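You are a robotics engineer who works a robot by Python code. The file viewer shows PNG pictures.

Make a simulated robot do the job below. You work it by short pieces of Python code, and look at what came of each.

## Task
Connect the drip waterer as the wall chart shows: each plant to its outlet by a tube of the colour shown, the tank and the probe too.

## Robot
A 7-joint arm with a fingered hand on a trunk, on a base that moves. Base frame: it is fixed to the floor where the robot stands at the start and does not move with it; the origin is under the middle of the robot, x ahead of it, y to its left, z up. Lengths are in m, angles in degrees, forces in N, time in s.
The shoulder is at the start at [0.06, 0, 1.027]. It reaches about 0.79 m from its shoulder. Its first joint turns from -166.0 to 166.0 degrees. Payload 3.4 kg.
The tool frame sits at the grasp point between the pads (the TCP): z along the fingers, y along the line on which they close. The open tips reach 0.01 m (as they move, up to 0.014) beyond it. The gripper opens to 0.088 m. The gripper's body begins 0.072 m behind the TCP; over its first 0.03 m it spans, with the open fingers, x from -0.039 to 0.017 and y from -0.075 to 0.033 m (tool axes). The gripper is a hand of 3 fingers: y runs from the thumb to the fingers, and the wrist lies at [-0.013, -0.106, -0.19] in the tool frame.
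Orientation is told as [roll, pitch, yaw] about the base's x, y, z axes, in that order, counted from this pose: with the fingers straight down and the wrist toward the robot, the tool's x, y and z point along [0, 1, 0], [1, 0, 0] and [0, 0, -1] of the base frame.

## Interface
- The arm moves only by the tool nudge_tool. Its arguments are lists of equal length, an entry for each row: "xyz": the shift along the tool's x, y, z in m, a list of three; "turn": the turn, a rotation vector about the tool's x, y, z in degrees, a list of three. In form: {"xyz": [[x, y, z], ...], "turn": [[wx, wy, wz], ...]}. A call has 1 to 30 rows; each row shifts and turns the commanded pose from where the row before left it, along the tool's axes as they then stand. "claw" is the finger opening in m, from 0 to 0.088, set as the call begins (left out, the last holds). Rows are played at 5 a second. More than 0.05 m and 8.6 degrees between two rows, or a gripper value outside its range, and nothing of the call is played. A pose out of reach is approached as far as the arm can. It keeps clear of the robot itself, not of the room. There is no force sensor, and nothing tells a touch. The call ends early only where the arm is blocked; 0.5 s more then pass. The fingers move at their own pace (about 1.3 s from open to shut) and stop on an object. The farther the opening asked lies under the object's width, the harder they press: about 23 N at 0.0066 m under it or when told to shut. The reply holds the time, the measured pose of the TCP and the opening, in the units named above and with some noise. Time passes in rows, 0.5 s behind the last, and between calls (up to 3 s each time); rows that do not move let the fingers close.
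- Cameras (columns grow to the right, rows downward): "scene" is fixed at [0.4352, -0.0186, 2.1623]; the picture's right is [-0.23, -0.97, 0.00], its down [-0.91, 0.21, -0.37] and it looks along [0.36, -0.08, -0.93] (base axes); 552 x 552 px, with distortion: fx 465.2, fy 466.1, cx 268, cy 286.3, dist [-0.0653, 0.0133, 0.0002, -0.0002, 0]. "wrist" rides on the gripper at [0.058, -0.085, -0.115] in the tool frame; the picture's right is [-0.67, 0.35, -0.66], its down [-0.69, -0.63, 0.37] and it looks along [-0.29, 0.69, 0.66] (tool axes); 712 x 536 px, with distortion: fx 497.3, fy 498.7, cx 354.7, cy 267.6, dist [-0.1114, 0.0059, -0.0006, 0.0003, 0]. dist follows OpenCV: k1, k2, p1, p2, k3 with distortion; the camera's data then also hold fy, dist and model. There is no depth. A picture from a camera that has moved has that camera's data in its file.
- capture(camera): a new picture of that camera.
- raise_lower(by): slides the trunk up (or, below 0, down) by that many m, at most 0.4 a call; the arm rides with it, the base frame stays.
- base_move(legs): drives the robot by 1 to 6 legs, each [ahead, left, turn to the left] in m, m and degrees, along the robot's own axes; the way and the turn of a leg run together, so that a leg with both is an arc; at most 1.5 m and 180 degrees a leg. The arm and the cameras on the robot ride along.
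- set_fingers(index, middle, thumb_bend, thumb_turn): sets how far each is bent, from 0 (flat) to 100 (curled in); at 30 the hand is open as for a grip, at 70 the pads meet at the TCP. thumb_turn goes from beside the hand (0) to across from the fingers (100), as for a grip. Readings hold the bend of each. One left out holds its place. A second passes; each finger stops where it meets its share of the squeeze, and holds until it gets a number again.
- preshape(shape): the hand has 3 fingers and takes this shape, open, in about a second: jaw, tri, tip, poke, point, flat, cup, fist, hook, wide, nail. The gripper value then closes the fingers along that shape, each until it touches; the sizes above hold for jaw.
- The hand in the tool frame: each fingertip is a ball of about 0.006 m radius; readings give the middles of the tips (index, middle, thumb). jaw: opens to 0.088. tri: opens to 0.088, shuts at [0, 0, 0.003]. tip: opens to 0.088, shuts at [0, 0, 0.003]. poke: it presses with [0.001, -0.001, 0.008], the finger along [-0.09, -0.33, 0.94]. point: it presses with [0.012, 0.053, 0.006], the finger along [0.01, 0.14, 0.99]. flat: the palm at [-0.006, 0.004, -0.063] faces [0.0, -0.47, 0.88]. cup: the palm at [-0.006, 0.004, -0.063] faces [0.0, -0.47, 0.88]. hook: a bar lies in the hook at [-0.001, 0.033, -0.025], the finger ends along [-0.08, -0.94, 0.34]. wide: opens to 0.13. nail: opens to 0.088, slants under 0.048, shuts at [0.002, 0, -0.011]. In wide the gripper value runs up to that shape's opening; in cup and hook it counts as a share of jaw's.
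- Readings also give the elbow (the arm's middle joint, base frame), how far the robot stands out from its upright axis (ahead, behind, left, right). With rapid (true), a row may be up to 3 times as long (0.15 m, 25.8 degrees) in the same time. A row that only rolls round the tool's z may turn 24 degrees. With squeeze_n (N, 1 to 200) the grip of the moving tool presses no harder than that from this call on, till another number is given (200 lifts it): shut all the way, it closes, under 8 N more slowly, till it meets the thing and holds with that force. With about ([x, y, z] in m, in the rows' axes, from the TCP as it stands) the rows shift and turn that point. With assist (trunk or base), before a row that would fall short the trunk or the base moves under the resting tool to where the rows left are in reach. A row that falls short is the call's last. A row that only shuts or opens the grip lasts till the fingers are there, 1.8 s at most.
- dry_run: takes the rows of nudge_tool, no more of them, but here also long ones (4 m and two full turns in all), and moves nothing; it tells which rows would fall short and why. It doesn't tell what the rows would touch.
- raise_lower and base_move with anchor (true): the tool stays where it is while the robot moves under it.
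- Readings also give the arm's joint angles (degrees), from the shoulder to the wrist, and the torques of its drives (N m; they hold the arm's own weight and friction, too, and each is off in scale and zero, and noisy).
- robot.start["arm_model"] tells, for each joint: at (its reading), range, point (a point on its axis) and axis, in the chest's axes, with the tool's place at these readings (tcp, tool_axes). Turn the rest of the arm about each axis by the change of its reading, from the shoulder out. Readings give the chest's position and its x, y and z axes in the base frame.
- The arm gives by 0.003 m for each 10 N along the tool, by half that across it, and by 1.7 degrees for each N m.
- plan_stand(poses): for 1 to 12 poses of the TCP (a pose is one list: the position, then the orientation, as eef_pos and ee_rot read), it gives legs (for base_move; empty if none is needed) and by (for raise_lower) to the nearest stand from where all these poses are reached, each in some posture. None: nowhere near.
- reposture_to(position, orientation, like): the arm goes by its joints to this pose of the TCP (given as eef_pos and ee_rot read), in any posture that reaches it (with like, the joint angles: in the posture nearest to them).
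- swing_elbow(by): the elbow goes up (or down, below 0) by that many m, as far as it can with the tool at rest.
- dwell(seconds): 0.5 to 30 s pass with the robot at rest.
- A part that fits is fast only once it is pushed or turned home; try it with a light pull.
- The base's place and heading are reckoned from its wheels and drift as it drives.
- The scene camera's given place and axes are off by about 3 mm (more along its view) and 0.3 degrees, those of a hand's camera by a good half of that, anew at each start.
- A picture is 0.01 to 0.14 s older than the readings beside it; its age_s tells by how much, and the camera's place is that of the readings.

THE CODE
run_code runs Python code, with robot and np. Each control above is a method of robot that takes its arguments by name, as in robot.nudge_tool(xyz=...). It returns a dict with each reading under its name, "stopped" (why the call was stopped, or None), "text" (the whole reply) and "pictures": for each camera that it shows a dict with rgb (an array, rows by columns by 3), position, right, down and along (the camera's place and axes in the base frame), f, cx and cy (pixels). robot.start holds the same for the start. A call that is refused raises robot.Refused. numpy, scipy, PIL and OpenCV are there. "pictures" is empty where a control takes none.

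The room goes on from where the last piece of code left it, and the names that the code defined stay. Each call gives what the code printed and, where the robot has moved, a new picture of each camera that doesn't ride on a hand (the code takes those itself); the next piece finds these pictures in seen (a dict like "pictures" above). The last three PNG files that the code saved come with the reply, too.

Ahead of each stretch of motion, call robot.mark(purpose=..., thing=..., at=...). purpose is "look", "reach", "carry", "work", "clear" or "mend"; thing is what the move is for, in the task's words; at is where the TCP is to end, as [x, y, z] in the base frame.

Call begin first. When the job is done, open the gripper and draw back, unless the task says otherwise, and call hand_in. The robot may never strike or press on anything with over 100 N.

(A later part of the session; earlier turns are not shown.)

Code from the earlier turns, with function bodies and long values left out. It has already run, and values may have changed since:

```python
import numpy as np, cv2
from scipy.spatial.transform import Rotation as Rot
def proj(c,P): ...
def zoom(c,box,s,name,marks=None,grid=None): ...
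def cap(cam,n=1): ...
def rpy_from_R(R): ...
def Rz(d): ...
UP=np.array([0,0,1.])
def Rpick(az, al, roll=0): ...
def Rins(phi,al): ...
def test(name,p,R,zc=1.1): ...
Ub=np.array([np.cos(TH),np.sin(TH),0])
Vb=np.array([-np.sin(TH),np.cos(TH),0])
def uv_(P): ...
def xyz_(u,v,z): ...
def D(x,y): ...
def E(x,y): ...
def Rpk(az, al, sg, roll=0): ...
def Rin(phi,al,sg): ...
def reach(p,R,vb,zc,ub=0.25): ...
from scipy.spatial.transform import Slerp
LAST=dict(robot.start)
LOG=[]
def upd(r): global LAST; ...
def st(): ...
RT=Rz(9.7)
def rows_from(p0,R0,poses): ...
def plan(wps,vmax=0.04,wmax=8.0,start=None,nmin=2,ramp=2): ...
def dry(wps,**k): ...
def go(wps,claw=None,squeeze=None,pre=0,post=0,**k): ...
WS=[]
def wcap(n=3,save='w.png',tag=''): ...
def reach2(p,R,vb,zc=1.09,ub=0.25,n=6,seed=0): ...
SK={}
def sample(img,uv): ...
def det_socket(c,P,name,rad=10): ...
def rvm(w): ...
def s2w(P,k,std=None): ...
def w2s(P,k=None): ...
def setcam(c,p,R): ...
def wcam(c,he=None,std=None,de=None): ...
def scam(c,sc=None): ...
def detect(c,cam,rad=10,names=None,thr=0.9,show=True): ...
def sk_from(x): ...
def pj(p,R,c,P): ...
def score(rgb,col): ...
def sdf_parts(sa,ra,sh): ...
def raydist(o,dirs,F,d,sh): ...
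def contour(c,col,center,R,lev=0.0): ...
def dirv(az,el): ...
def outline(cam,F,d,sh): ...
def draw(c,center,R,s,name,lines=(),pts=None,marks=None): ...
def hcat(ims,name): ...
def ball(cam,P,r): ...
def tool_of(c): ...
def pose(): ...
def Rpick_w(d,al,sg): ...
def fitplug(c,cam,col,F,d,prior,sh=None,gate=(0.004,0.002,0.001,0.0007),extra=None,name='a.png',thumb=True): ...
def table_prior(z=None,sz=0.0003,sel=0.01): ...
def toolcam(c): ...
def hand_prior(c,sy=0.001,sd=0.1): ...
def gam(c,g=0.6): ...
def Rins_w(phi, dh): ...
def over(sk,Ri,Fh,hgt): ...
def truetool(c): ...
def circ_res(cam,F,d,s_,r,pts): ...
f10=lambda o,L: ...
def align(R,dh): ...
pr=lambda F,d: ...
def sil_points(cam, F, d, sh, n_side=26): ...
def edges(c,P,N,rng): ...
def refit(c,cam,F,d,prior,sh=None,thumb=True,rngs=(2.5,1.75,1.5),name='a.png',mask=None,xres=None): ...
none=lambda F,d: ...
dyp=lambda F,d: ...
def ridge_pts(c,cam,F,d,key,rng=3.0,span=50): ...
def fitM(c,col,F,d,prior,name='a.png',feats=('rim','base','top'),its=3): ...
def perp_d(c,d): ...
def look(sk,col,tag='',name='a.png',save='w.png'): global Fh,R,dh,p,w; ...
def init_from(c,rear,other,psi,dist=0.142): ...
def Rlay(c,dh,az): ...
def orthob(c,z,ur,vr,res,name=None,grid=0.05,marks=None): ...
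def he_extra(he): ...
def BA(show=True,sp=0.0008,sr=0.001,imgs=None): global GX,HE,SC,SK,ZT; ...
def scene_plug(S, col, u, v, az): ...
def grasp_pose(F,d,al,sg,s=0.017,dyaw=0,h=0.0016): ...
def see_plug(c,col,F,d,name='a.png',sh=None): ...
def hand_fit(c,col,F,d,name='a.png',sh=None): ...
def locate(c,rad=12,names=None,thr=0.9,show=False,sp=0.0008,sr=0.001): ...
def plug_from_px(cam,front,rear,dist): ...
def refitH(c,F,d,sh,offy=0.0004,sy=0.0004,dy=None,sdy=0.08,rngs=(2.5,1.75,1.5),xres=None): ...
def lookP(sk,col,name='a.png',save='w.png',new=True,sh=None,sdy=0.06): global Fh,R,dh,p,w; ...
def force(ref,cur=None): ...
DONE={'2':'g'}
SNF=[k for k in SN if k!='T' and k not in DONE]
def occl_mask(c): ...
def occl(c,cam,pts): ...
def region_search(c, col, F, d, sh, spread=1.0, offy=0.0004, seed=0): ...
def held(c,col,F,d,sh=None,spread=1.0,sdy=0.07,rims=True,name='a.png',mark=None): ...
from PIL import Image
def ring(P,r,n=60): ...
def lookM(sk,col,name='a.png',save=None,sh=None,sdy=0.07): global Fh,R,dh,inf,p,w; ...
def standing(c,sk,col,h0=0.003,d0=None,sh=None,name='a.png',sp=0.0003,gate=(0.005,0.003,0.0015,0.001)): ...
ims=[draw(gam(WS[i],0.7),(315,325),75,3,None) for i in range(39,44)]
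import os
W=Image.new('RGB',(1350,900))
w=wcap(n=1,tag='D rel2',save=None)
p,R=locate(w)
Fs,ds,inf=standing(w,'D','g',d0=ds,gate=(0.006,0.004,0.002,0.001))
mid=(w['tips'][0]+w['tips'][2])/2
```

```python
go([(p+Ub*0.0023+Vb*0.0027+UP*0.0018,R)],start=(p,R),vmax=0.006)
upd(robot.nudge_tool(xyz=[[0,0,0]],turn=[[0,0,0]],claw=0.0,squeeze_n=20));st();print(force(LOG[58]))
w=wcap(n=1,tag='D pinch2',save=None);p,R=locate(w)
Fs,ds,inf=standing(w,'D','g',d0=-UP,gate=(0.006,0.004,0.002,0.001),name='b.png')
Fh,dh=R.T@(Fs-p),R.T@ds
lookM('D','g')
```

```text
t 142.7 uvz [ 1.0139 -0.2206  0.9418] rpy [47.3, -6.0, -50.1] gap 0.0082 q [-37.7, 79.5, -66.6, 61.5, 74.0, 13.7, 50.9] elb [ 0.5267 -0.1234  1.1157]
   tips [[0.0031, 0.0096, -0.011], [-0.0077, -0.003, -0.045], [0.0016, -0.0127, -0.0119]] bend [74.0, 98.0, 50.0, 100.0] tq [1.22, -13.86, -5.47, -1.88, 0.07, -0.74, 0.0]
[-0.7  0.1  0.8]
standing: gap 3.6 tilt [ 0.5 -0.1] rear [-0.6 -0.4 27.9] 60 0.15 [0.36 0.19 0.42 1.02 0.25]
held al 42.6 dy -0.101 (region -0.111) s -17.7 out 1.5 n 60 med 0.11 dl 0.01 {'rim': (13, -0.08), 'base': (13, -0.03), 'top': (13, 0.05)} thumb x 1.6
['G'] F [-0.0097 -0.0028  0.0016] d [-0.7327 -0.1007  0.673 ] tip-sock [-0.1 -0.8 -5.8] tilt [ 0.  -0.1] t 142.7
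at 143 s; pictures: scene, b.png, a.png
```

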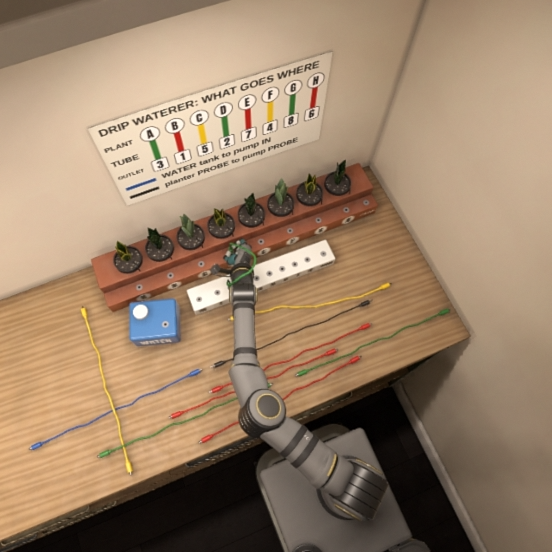

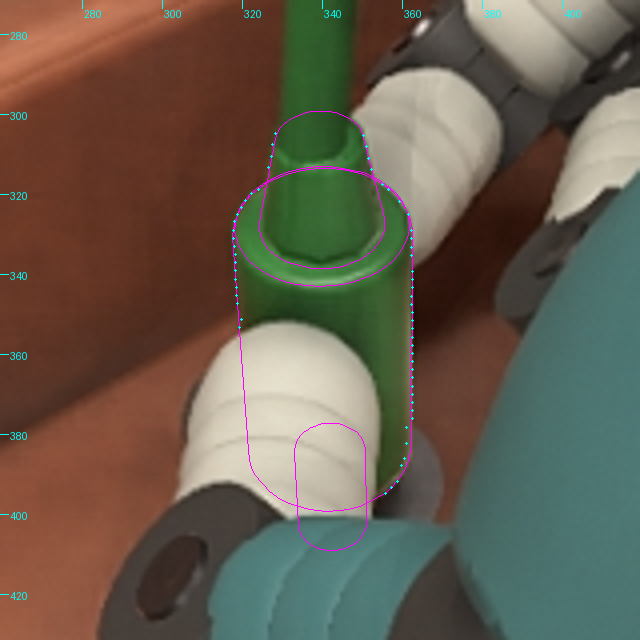

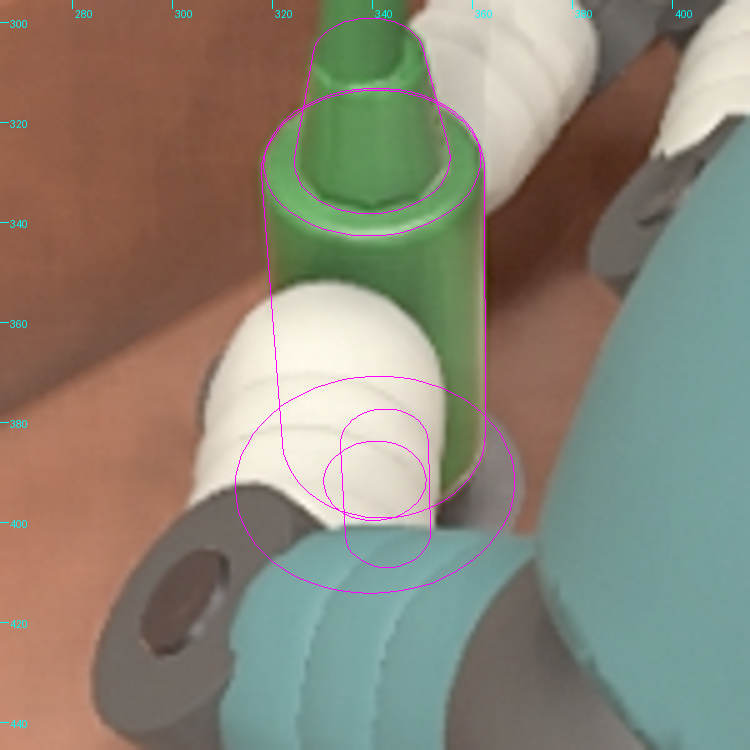

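```python
robot.mark(purpose='work',thing='green tube plug into plant D',at=list(map(float,p-UP*0.003)))
REF=dict(LAST)
go([(p-UP*0.013+Ub*0.0005+Vb*0.0009,R)],start=(p,R),vmax=0.008);st();print(force(REF))
lookM('D','g')
```

```text
t 143.7 uvz [ 1.0146 -0.2228  0.9368] rpy [47.6, -6.2, -50.1] gap 0.0084 q [-37.3, 80.3, -66.1, 61.0, 74.2, 12.7, 51.0] elb [ 0.5351 -0.1244  1.1161]
   tips [[0.0031, 0.0096, -0.011], [-0.0064, -0.002, -0.0492], [0.0046, -0.0118, -0.0125]] bend [74.0, 100.0, 50.0, 100.0] tq [1.36, -7.22, -1.29, 0.05, -0.27, 1.34, -0.24]
[  1.    0.  -11.5]
held al 39.2 dy -0.124 (region -0.139) s -13.9 out 2.1 n 62 med 0.16 dl 0.01 {'rim': (13, -0.08), 'base': (13, -0.0), 'top': (13, -0.01)} thumb x 4.6
['F', 'G'] F [-0.0055 -0.0024 -0.0014] d [-0.7686 -0.1244  0.6276] tip-sock [ 0.3  0.6 -6.1] tilt [-3.2 -0.6] t 143.7
at 144 s; pictures: scene, a.png
```

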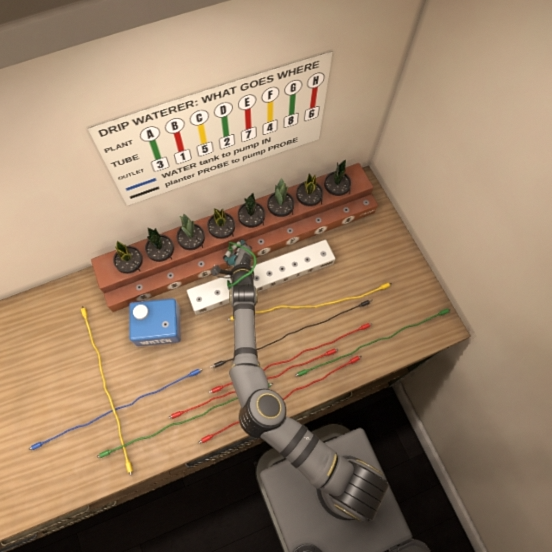

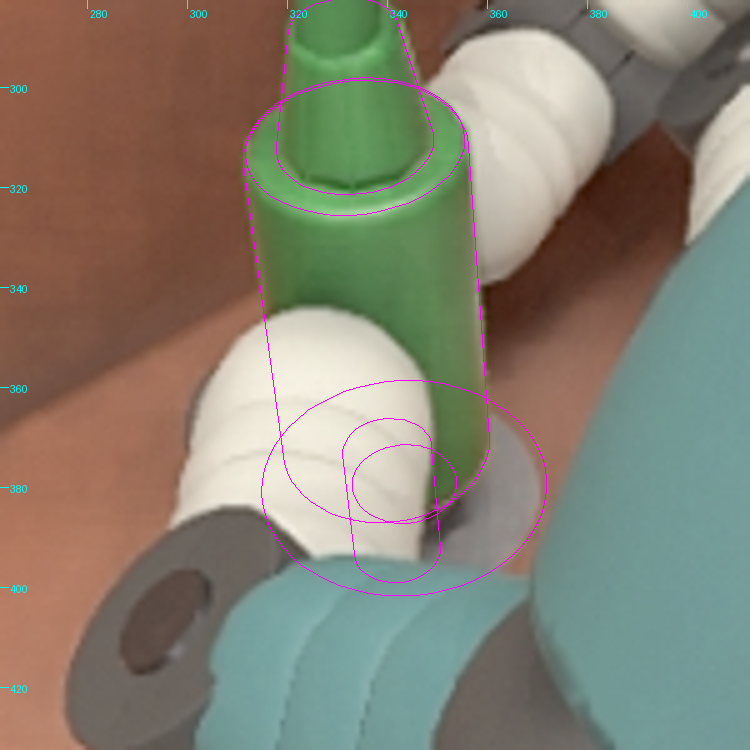

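```python
for i in list(range(41,53))+list(range(55,len(LOG))):
    l=LOG[i];print(i,l['clock'],l['finger_gap'],l['bend'],(np.array(l['fingertips'])*1e3).round(1).tolist())
print(LAST['text'])
```

```text
41 93.3 0.0817 [30.0, 93.0, 36.0, 98.0] [[-0.2, 49.0, 2.0], [-7.2, -2.9, -39.4], [-0.4, -48.6, 1.2]]
42 95.3 0.0219 [72.0, 93.0, 50.0, 100.0] [[1.8, 15.1, -11.2], [-7.2, -2.9, -39.4], [2.1, -16.5, -11.4]]
43 96.9 0.0234 [71.0, 93.0, 50.0, 100.0] [[2.1, 17.1, -11.0], [-7.2, -2.9, -39.4], [1.7, -17.6, -11.4]]
44 97.8 0.015 [74.0, 93.0, 50.0, 100.0] [[3.5, 10.4, -10.7], [-7.2, -2.9, -39.4], [2.7, -15.4, -12.5]]
45 99.7 0.005 [74.0, 98.0, 50.0, 100.0] [[2.6, 7.5, -9.6], [-7.3, -2.7, -46.2], [1.5, -13.9, -11.7]]
46 103.2 0.0045 [74.0, 99.0, 50.0, 100.0] [[3.0, 6.8, -9.8], [-7.1, -2.0, -46.4], [3.4, -14.2, -11.1]]
47 104.5 0.0046 [75.0, 100.0, 50.0, 100.0] [[3.0, 6.8, -9.8], [-7.4, -1.9, -48.1], [3.4, -14.2, -11.1]]
48 106.5 0.0043 [75.0, 100.0, 50.0, 100.0] [[3.0, 6.8, -9.8], [-7.9, -1.6, -48.8], [1.7, -13.5, -12.5]]
49 108.0 0.0044 [75.0, 100.0, 50.0, 100.0] [[3.0, 6.8, -9.8], [-7.9, -1.6, -48.8], [1.6, -12.9, -12.0]]
50 109.5 0.0046 [75.0, 100.0, 50.0, 100.0] [[2.8, 5.9, -10.0], [-7.9, -1.6, -48.8], [1.6, -12.9, -12.0]]
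51 110.6 0.0042 [75.0, 100.0, 50.0, 100.0] [[2.7, 6.7, -9.0], [-7.9, -1.6, -48.8], [3.3, -13.0, -12.1]]
52 113.3 0.025 [70.0, 93.0, 50.0, 100.0] [[1.9, 18.5, -9.9], [-7.6, -3.2, -41.2], [2.2, -19.2, -10.6]]
55 119.4 0.021 [71.0, 93.0, 50.0, 100.0] [[2.6, 15.7, -11.6], [-7.6, -3.2, -41.2], [1.0, -17.3, -12.4]]
56 120.3 0.0158 [72.0, 93.0, 50.0, 100.0] [[1.9, 13.1, -10.5], [-7.6, -3.2, -41.2], [1.6, -13.3, -11.3]]
57 122.0 0.0101 [74.0, 99.0, 50.0, 100.0] [[3.0, 10.4, -10.6], [-7.5, -1.9, -47.7], [2.4, -12.2, -11.7]]
58 126.1 0.0079 [74.0, 100.0, 50.0, 100.0] [[3.4, 9.8, -9.8], [-7.8, -1.7, -49.5], [4.4, -11.4, -11.6]]
59 127.4 0.0079 [74.0, 100.0, 50.0, 100.0] [[3.4, 9.8, -9.8], [-7.8, -1.7, -49.5], [3.3, -11.7, -11.9]]
60 129.0 0.0083 [74.0, 100.0, 50.0, 100.0] [[1.7, 8.1, -10.3], [-7.8, -1.7, -49.5], [3.3, -11.7, -11.9]]
61 130.4 0.0084 [75.0, 100.0, 50.0, 100.0] [[5.5, 8.0, -10.7], [-7.8, -1.7, -49.5], [3.8, -8.9, -14.3]]
62 131.9 0.0173 [72.0, 95.0, 50.0, 100.0] [[2.1, 15.0, -11.3], [-7.1, -3.3, -41.4], [2.3, -14.1, -12.2]]
63 133.3 0.0171 [72.0, 93.0, 50.0, 100.0] [[2.0, 13.7, -10.4], [-8.4, -2.6, -39.8], [1.8, -15.5, -11.3]]
64 135.0 0.0029 [76.0, 99.0, 50.0, 100.0] [[2.8, 5.4, -11.3], [-7.1, -3.7, -46.1], [3.6, -8.3, -13.7]]
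65 136.3 0.0039 [77.0, 100.0, 51.0, 100.0] [[4.3, 3.4, -13.1], [-6.5, -2.2, -49.5], [4.0, -7.8, -12.3]]
66 137.5 0.0 [77.0, 100.0, 54.0, 100.0] [[3.3, 1.1, -12.2], [-6.5, -2.2, -49.5], [4.1, -5.7, -11.3]]
67 139.9 0.02 [71.0, 93.0, 50.0, 100.0] [[1.3, 16.4, -10.1], [-6.8, -2.9, -39.1], [0.5, -16.8, -10.9]]
68 141.2 0.02 [71.0, 93.0, 50.0, 100.0] [[1.3, 16.4, -10.1], [-6.8, -2.9, -39.1], [0.5, -16.8, -10.9]]
69 142.7 0.0082 [74.0, 98.0, 50.0, 100.0] [[3.1, 9.6, -11.0], [-7.7, -3.0, -45.0], [1.6, -12.7, -11.9]]
70 143.7 0.0084 [74.0, 100.0, 50.0, 100.0] [[3.1, 9.6, -11.0], [-6.4, -2.0, -49.2], [4.6, -11.8, -12.5]]
clock: 143.7
eef_pos: [1.0376, -0.0487, 0.9368]
ee_rot: [47.6, -6.2, -50.1]
finger_gap: 0.0084
shape: nail
bend: [74.0, 100.0, 50.0, 100.0]
fingertips: [[0.0031, 0.0096, -0.011], [-0.0064, -0.002, -0.0492], [0.0046, -0.0118, -0.0125]]
joint angles: [-37.3, 80.3, -66.1, 61.0, 74.2, 12.7, 51.0]
joint torques: [1.36, -7.22, -1.29, 0.05, -0.27, 1.34, -0.24]
elbow: [0.5484, -0.0325, 1.1161]
joints allow a turn about the tool's z of: [40.0, 0.0]
trunk travel left (down, up): [-0.56, 0.03]
robot x, y, heading: [0.2863, -0.2073, 9.4]
stands out: [0.782, 0.251, 0.275, 0.249]
chest position: [0.2841, -0.2112, 1.0828]
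chest axes: [[0.9866, 0.1633, 0.0008], [-0.1633, 0.9866, -0.0008], [-0.001, 0.0006, 1.0]]
at 144 s; pictures: none, as the robot has not moved
```

```python
go([(p-Ub*0.0012-UP*0.0005,R),(p-Ub*0.0012-UP*0.003,R)],start=(p,R),vmax=0.0015,squeeze=200,post=1);st();print(force(REF))
lookM('D','g')
```

```text
t 145.0 uvz [ 1.0141 -0.2216  0.9314] rpy [47.7, -6.1, -50.1] gap 0.0077 q [-37.2, 80.1, -65.0, 61.4, 74.6, 11.8, 50.0] elb [ 0.5302 -0.1295  1.1171]
   tips [[0.0031, 0.0096, -0.011], [-0.0064, -0.002, -0.0492], [0.0046, -0.0118, -0.0125]] bend [74.0, 100.0, 50.0, 100.0] tq [1.16, -7.64, -1.46, 0.2, -0.31, 1.32, -0.34]
[ -1.6   0.2 -10.2]
held al 41.6 dy -0.103 (region -0.169) s -13.5 out 2.2 n 63 med 0.19 dl -0.02 {'rim': (13, -0.11), 'base': (13, -0.02), 'top': (13, -0.03)} thumb x 4.6
['F', 'G'] F [-0.0047 -0.0019 -0.0012] d [-0.7437 -0.1032  0.6605] tip-sock [  0.2  -0.4 -10.1] tilt [-0.6 -0.4] t 145.0
at 145 s; pictures: scene, a.png
```

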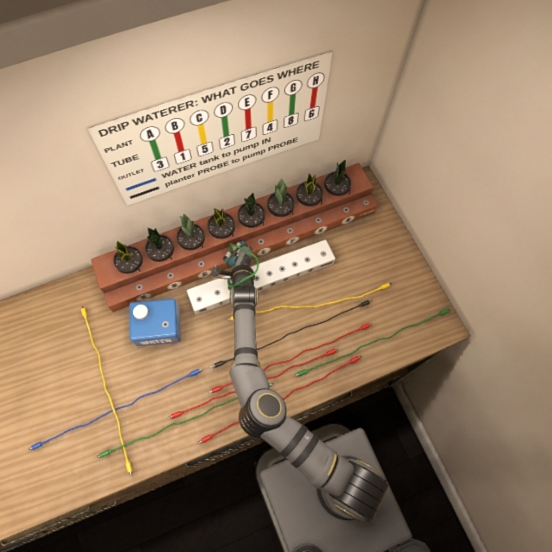

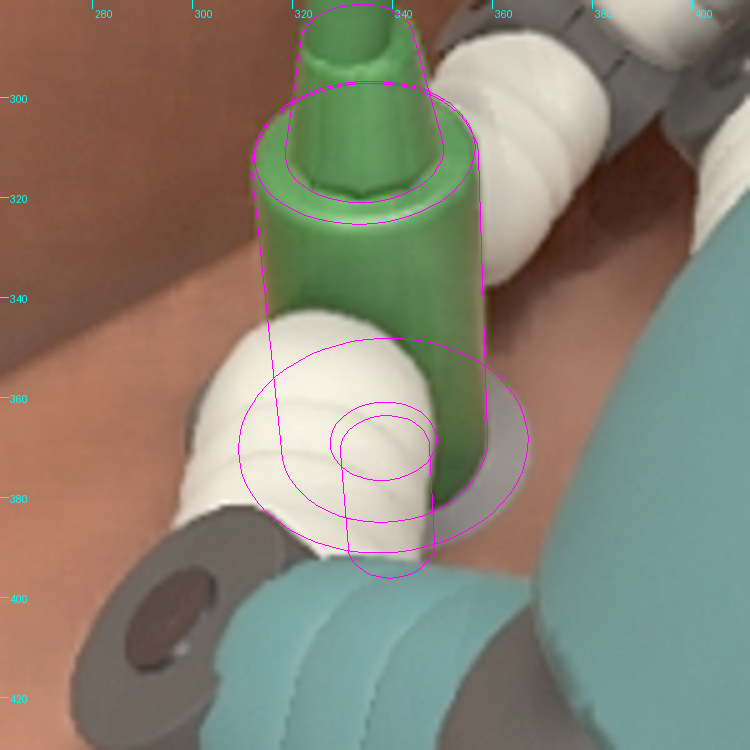

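```python
go([(p+UP*0.012+Ub*0.0005-Vb*0.0008,R)],start=(p,R),vmax=0.008);st();print(force(REF))
lookM('D','g',save='w.png')
```

```text
t 146.3 uvz [ 1.0141 -0.2198  0.9378] rpy [47.4, -5.8, -50.1] gap 0.0063 q [-37.5, 79.8, -66.0, 61.3, 73.7, 13.1, 51.1] elb [ 0.5292 -0.1262  1.1173]
   tips [[0.0035, 0.0083, -0.0106], [-0.0069, -0.001, -0.0499], [-0.0003, -0.0134, -0.0106]] bend [74.0, 100.0, 50.0, 100.0] tq [2.76, -15.29, -6.57, -1.46, 0.01, -1.21, 0.01]
[-1.1 -1.9  2.6]
held al 43.9 dy -0.040 (region -0.111) s -15.3 out -0.1 n 60 med 0.43 dl -0.05 {'rim': (13, -0.17), 'base': (13, 0.01), 'top': (13, 0.09)} thumb x -0.3
['F', 'G'] F [-0.0095 -0.0026 -0.    ] d [-0.7195 -0.0399  0.6934] tip-sock [ 0.2  0.  -8.7] tilt [ 2.8 -2.4] t 146.3
at 146 s; pictures: scene, w.png, a.png
```

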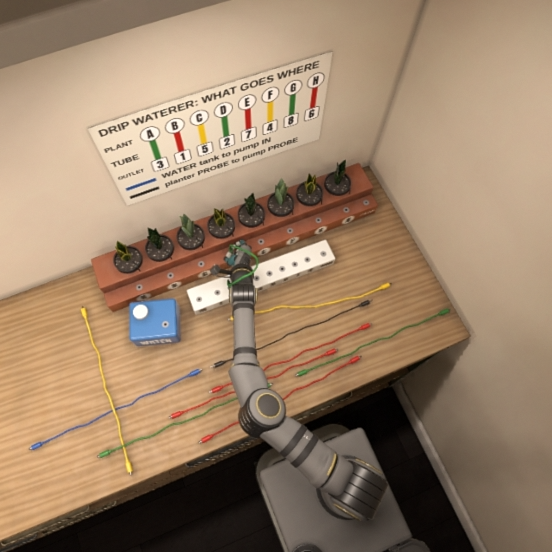

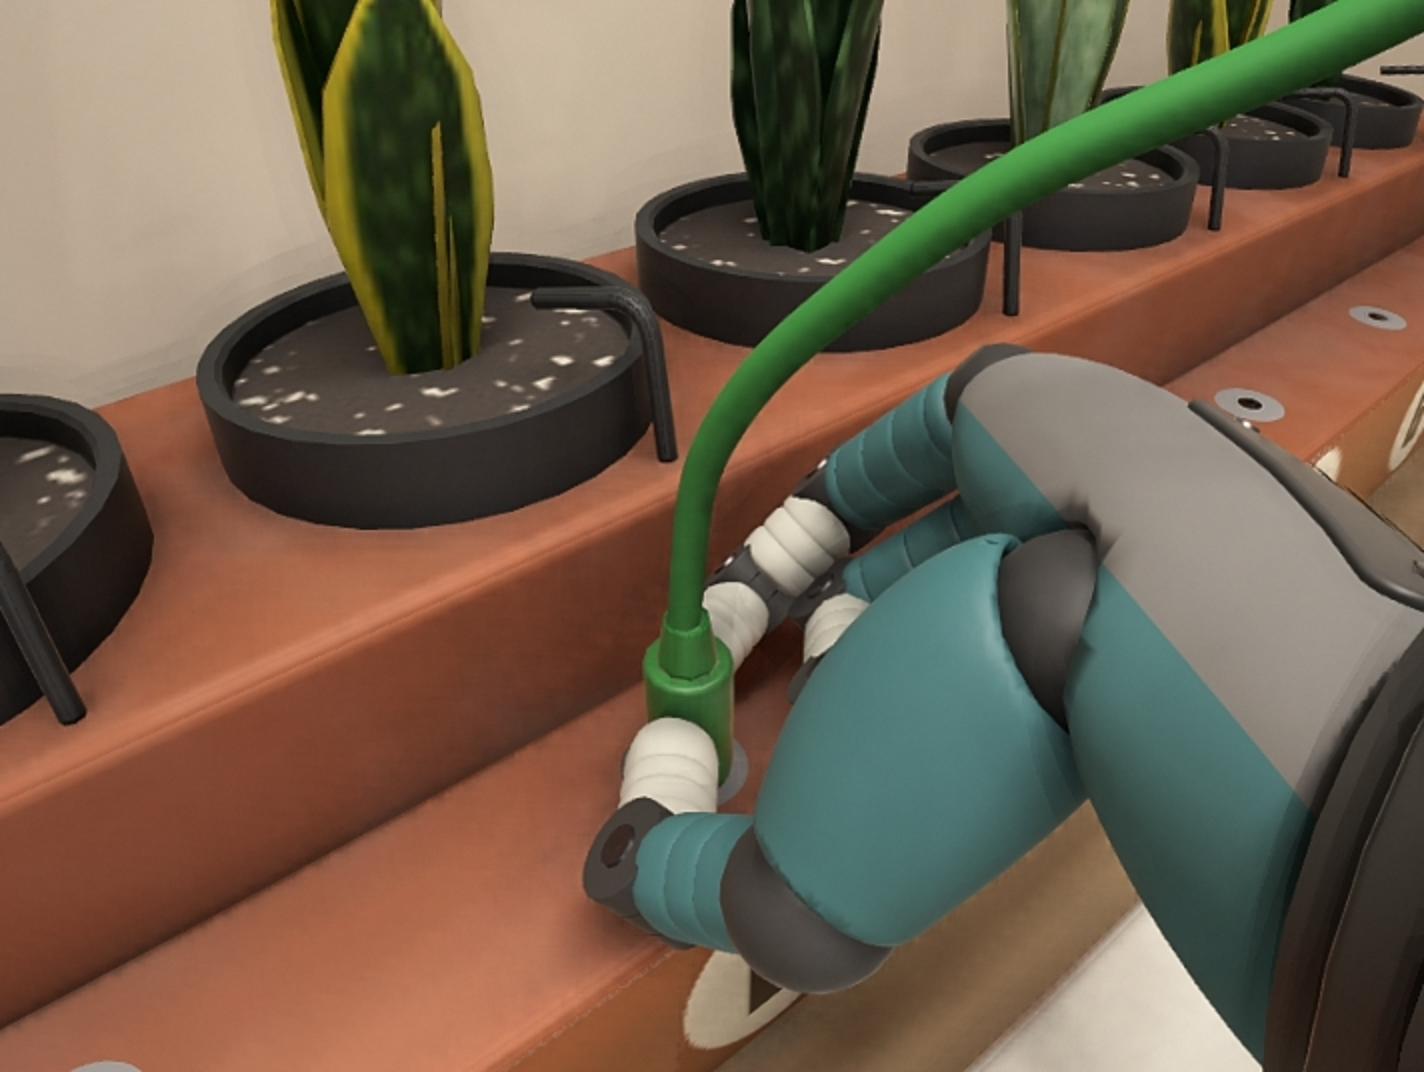

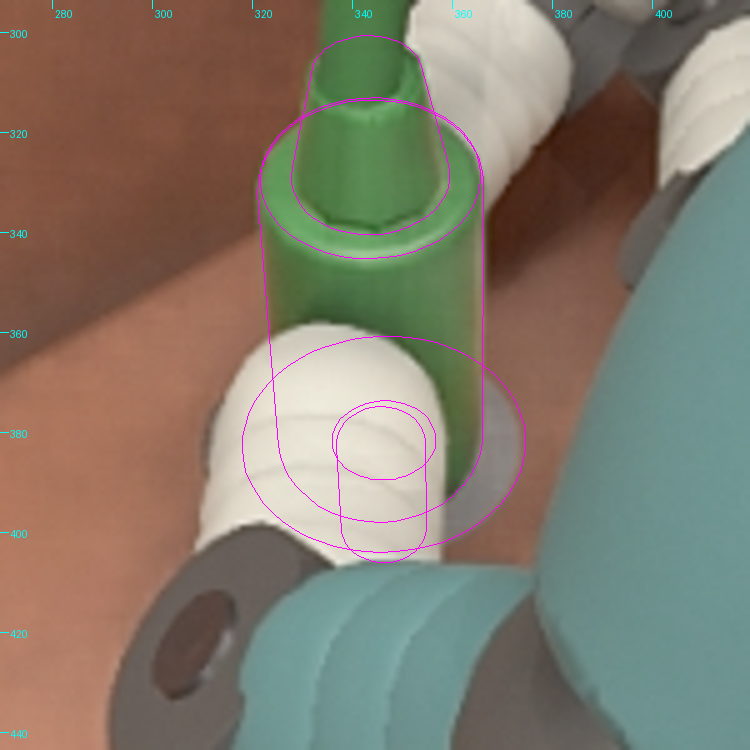

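```python
DONE['D']='g';SNF.remove('D')
S=scam(cap('scene',6))
zoom(S,(195,215,295,315),10,'a.png')
```

```text
at 146 s; pictures: a.png
```

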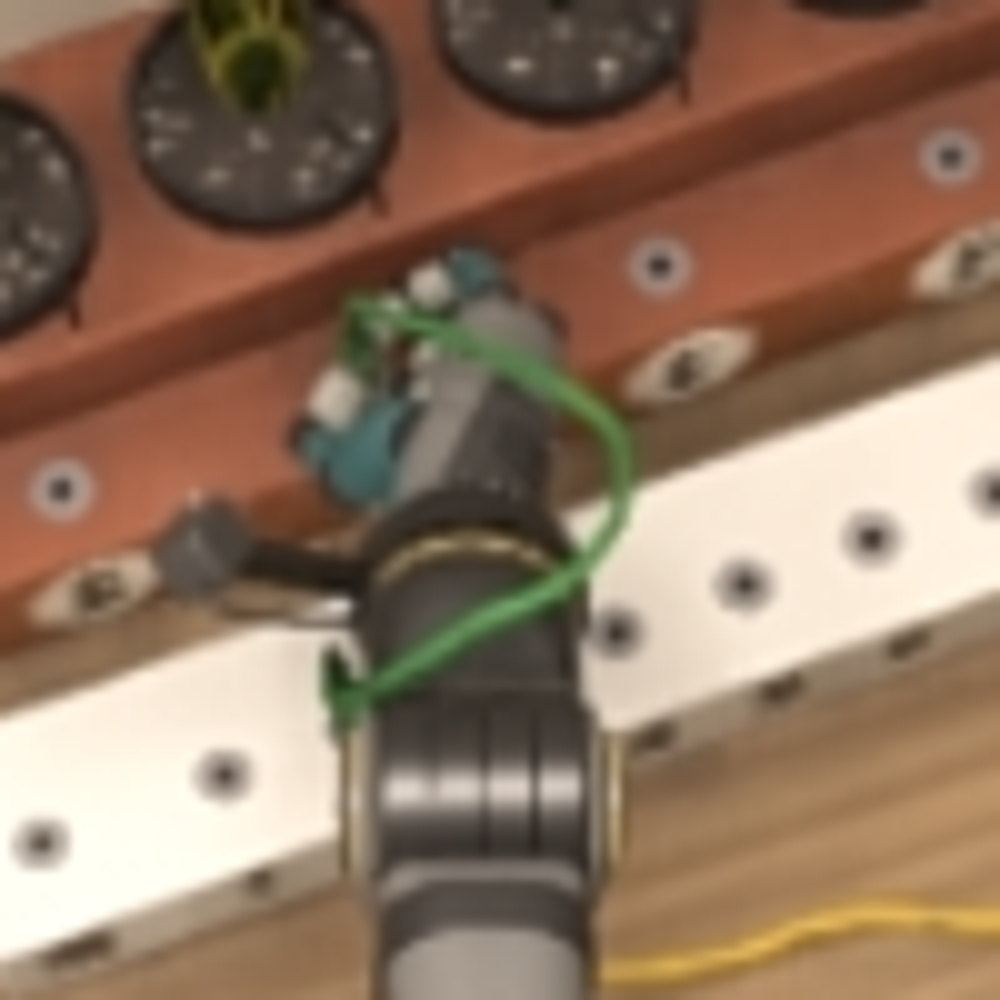

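```python
p0,R0=pose()
h=RT@np.array([np.cos(np.radians(28)),np.sin(np.radians(28)),0])
wps=[(p0-h*0.022+UP*0.003,R0),(p0-Ub*0.045-Vb*0.06+UP*0.018,R0),(p0-Ub*0.09-Vb*0.135+UP*0.035,R0),(p0-Ub*0.18-Vb*0.16+UP*0.06,R0)]
dry(wps)
robot.mark(purpose='clear',thing='green tube plug in plant D',at=list(map(float,wps[-1][0])))
go(wps,claw=0.023,pre=2,vmax=0.025);st()
w=wcap(n=1,tag='D clear')
S=scam(cap('scene',4));orthob(S,0.89,(0.48,1.12),(-0.8,0.5),0.001,'a.png')
```

```text
9 rows: every row is in reach
fingertips at the last pose, as now bent (base frame): [[0.886, -0.244, 1.009], [0.852, -0.259, 1.028], [0.871, -0.23, 1.005]]
t 150.7 uvz [ 0.8349 -0.3804  0.9984] rpy [47.3, -6.1, -50.5] gap 0.0232 q [-49.9, 67.9, -83.6, 117.8, 137.9, 44.5, -27.2] elb [ 0.4888 -0.0946  1.1812]
   tips [[0.0017, 0.0179, -0.0104], [-0.0071, -0.0033, -0.0403], [0.0006, -0.0192, -0.0112]] bend [70.0, 93.0, 50.0, 100.0] tq [1.61, -8.74, -6.8, -0.88, 0.45, 0.03, -0.01]
at 151 s; pictures: scene, w.png, a.png
```

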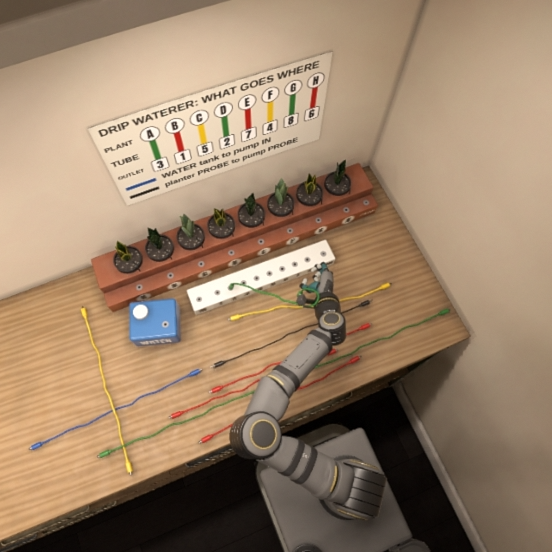

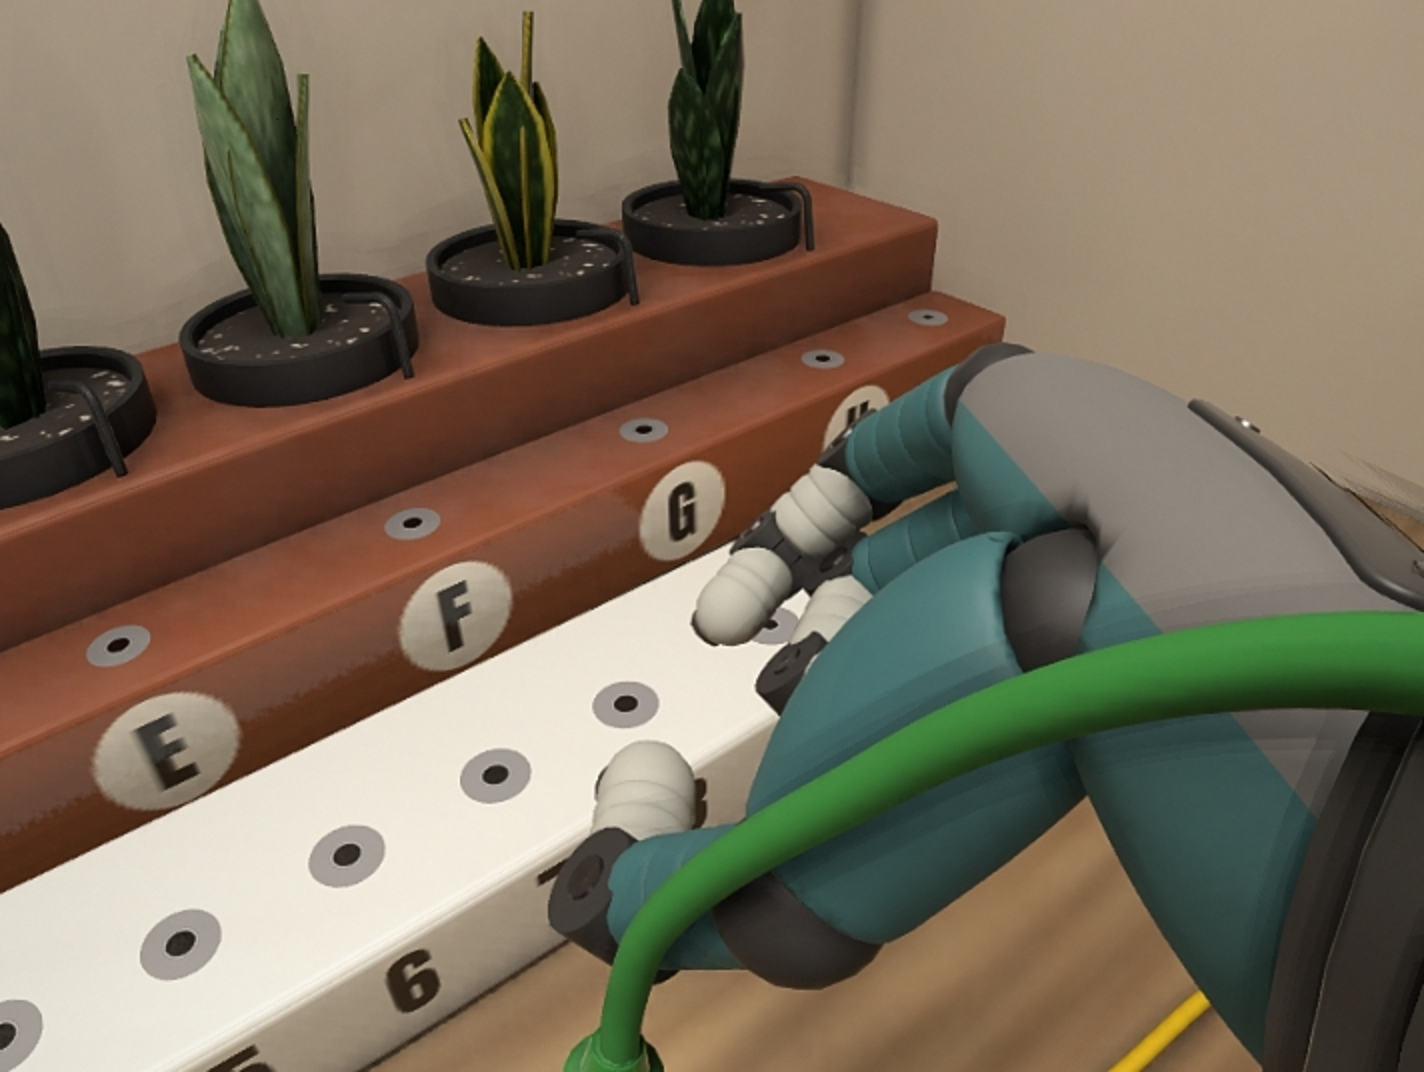

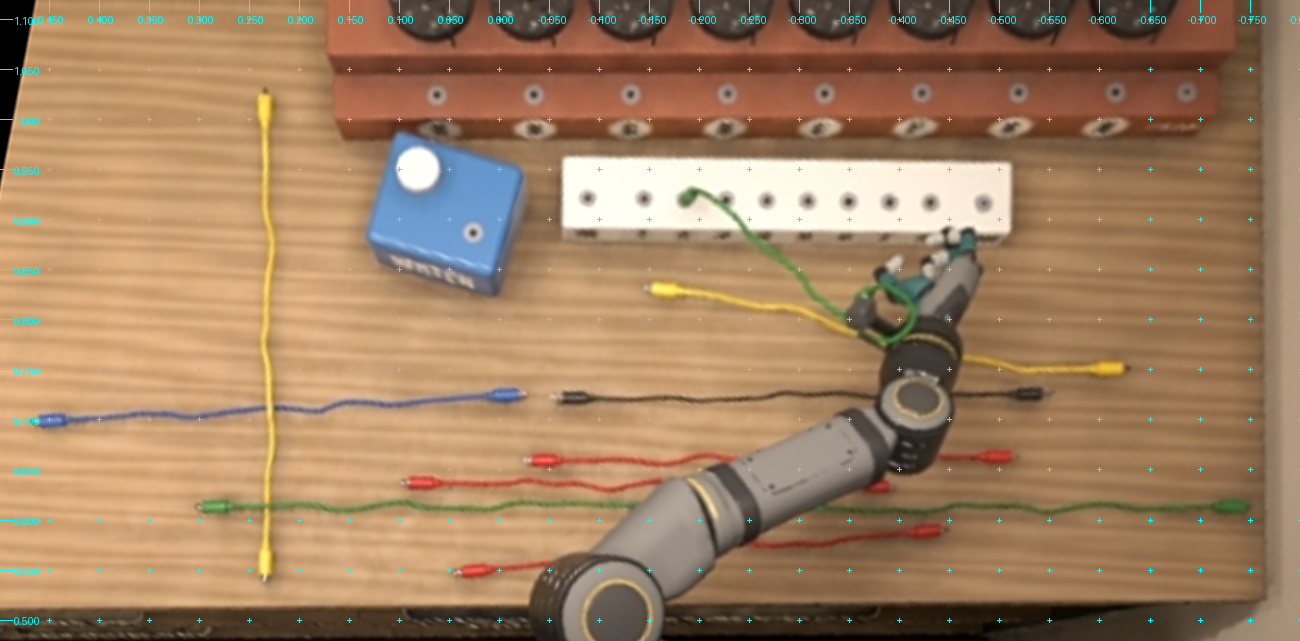

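```python
del DONE['D'];SNF.append('D')
S=scam(cap('scene',8));p0,R0=pose();tc=wcam(w)
zoom(S,(220,250,350,340),10,'a.png',marks=[proj(S,tc['position']),proj(S,p0+R0@np.array([-0.013,-0.106,-0.19])),proj(S,SK['2']),proj(S,SK['2']+UP*0.032)])
print(uv_(tc['position']),uv_(p0+R0@np.array([-0.013,-0.106,-0.19])))
print(np.round(RT.T@R0,2))
```

```text
[ 0.7425 -0.319   1.111 ] [ 0.6463 -0.3539  1.106 ]
[[ 0.55  0.5   0.67]
 [ 0.41 -0.86  0.3 ]
 [ 0.73  0.11 -0.68]]
at 151 s; pictures: a.png
```

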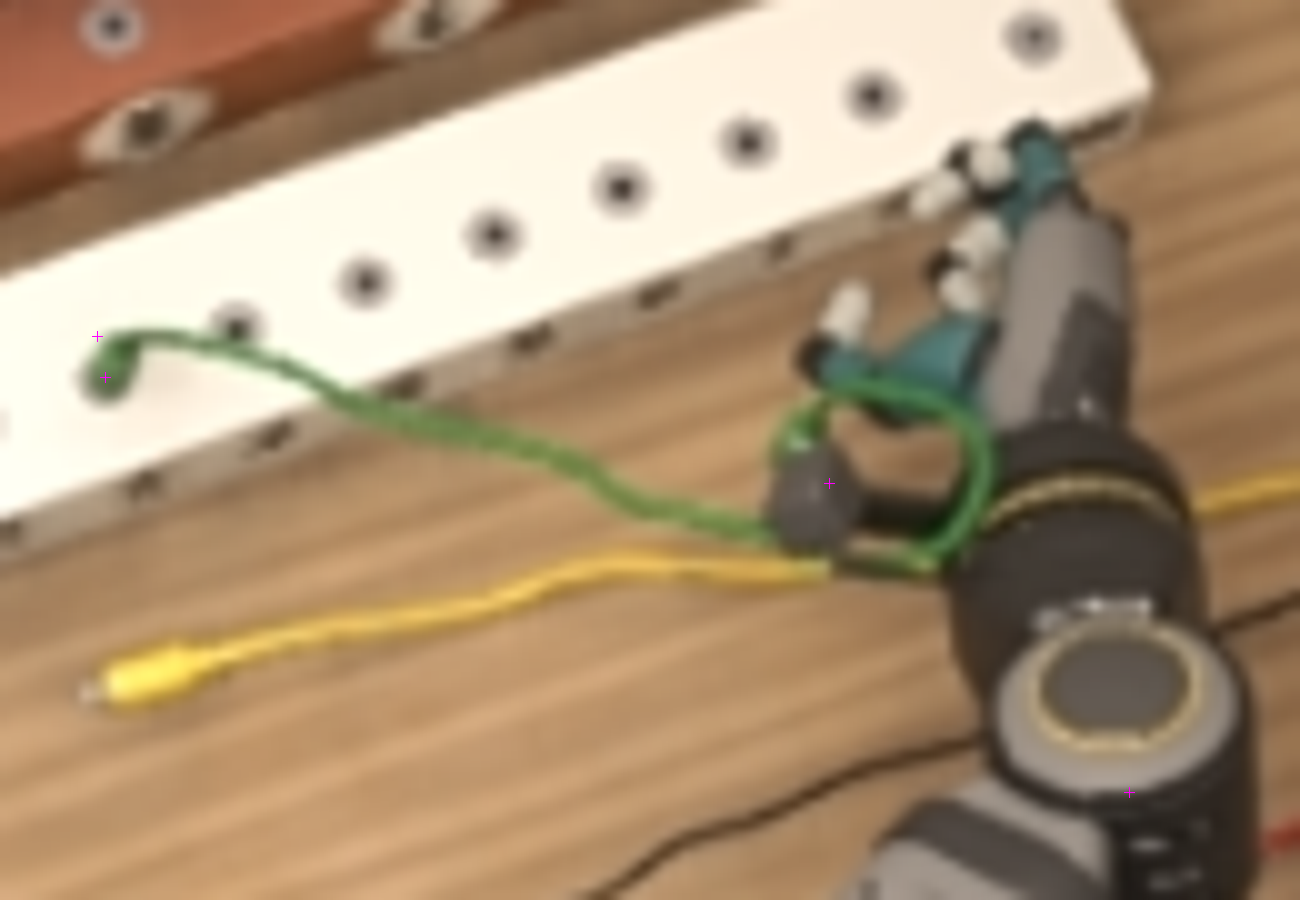

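```python
Rt=Rpick_w(-Vb,70,-1);root=np.array([0.02,-0.075,-0.12]);r0=p0+R0@root;r1=xyz_(0.805,-0.39,1.015)
sl=Slerp([0,1],Rot.from_matrix([R0,Rt]));wps=[]
for f in (0.33,0.66,1.0):
    Rf=sl(f).as_matrix();wps.append((r0+(r1-r0)*np.array([f,f,f**2])-Rf@root,Rf));print(uv_(wps[-1][0]),uv_(wps[-1][0]+Rf@[0.058,-0.085,-0.115]))
r=dry(wps,wmax=7)
if 'every row' in r['text']:
    robot.mark(purpose='mend',thing='green tube caught on the hand camera',at=list(map(float,wps[-1][0])))
    go(wps,wmax=7,post=2);st()
    w=wcap(n=1,tag='shed')
    S=scam(cap('scene',6));zoom(S,(215,235,385,345),8,'a.png')
```

```text
[ 0.8356 -0.4336  0.9877] [ 0.7702 -0.3251  1.0758]
[ 0.8487 -0.4812  0.9901] [ 0.7845 -0.3462  1.0286]
[ 0.88   -0.5096  0.9928] [ 0.795  -0.3817  0.9776]
20 rows: every row is in reach
fingertips at the last pose, as now bent (base frame): [[0.97, -0.34, 0.996], [0.945, -0.318, 1.013], [0.933, -0.345, 0.996]]
t 155.2 uvz [ 0.88   -0.5084  0.993 ] rpy [-69.6, -0.2, 9.7] gap 0.0232 q [-35.2, 102.4, -100.0, 82.7, 91.4, 24.8, -64.6] elb [ 0.5338 -0.1401  1.0356]
   tips [[0.0017, 0.0179, -0.0104], [-0.0071, -0.0033, -0.0403], [0.0006, -0.0192, -0.0112]] bend [70.0, 93.0, 50.0, 100.0] tq [1.05, -10.63, -6.45, 1.85, 0.01, -0.71, -0.06]
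at 155 s; pictures: scene, w.png, a.png
```

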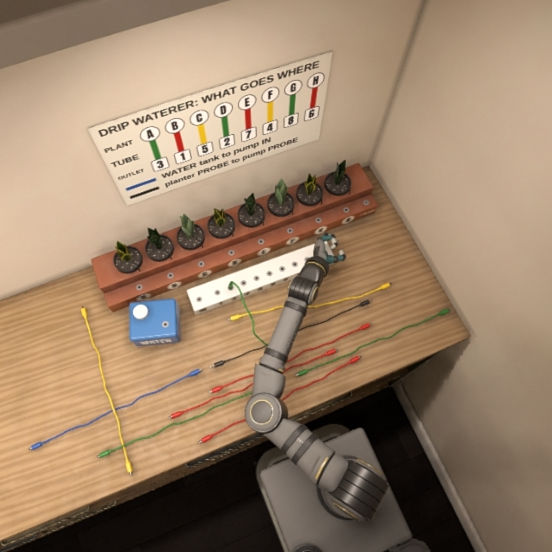

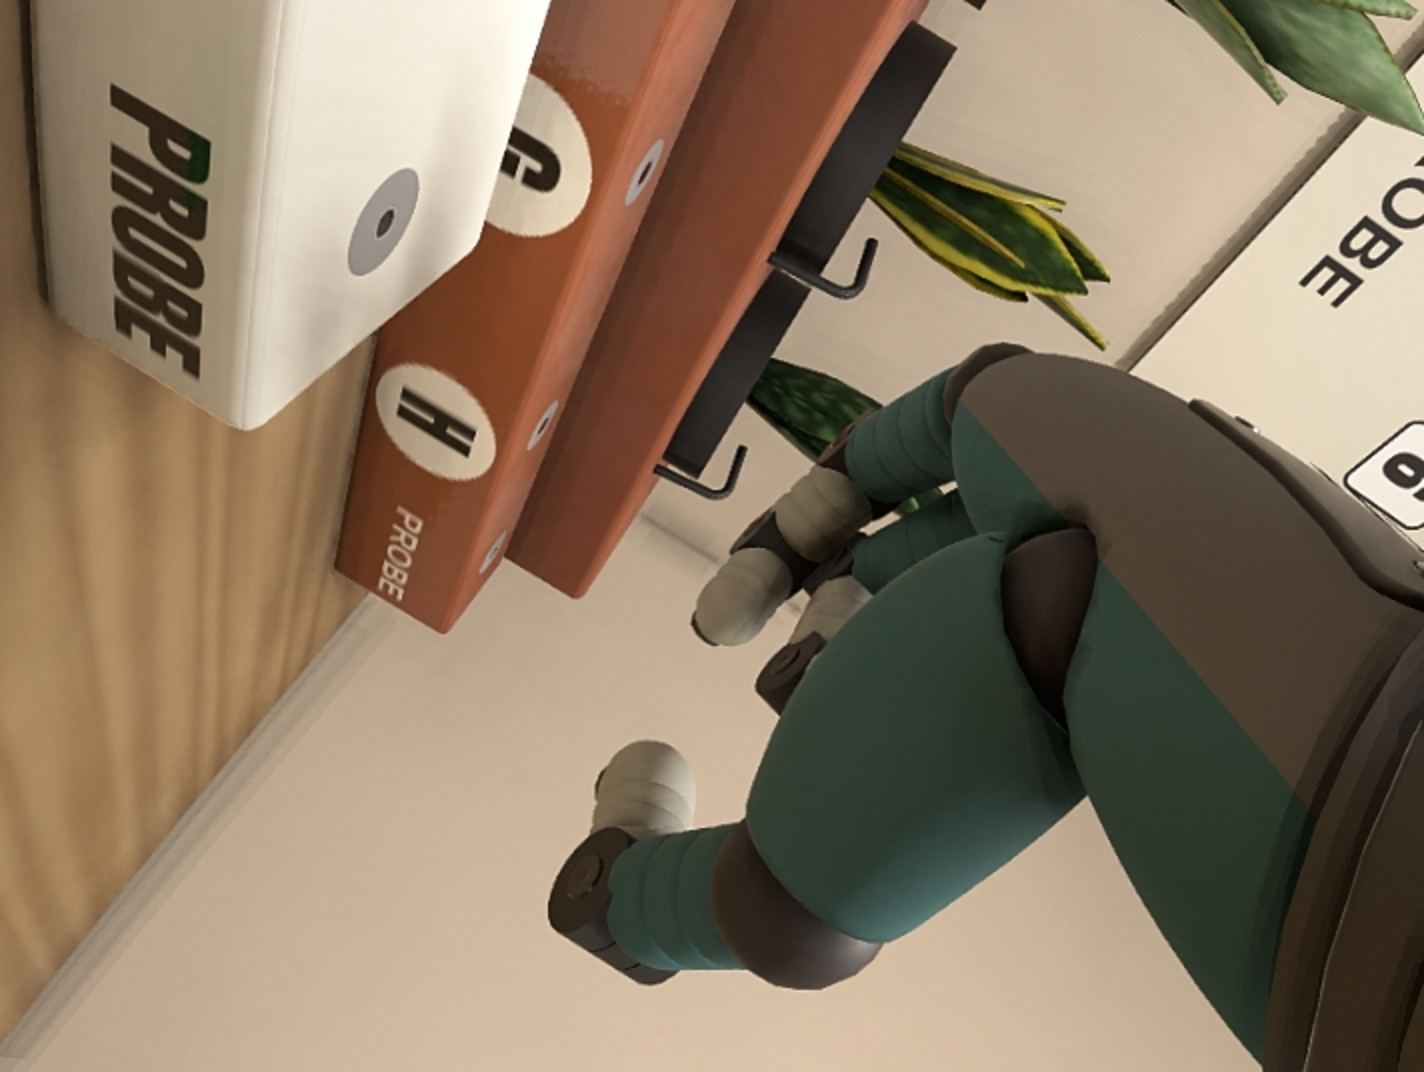

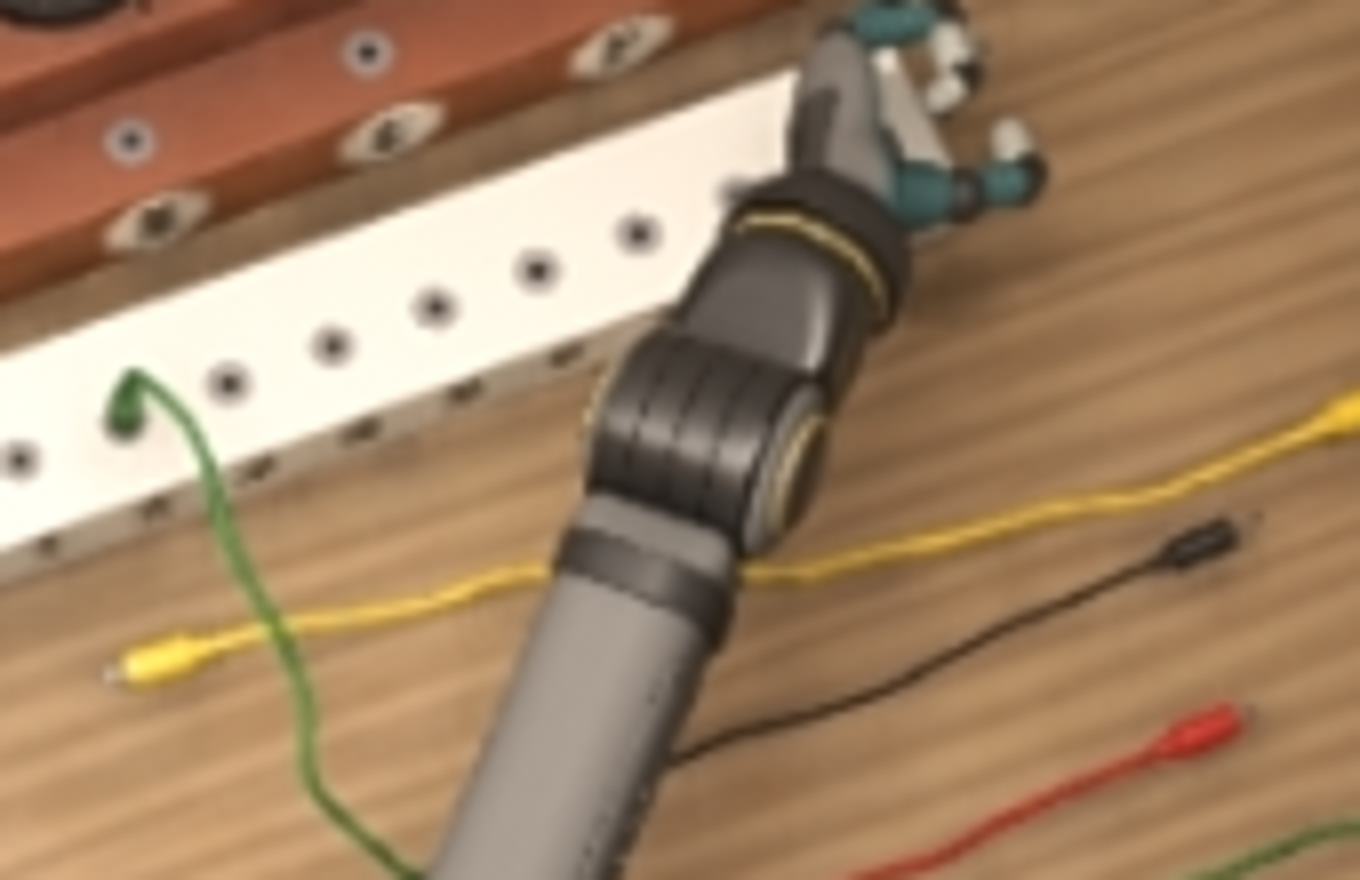

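```python
orthob(S,0.885,(0.48,1.05),(-0.76,0.1),0.0006,'a.png')
```

```text
at 155 s; pictures: a.png
```

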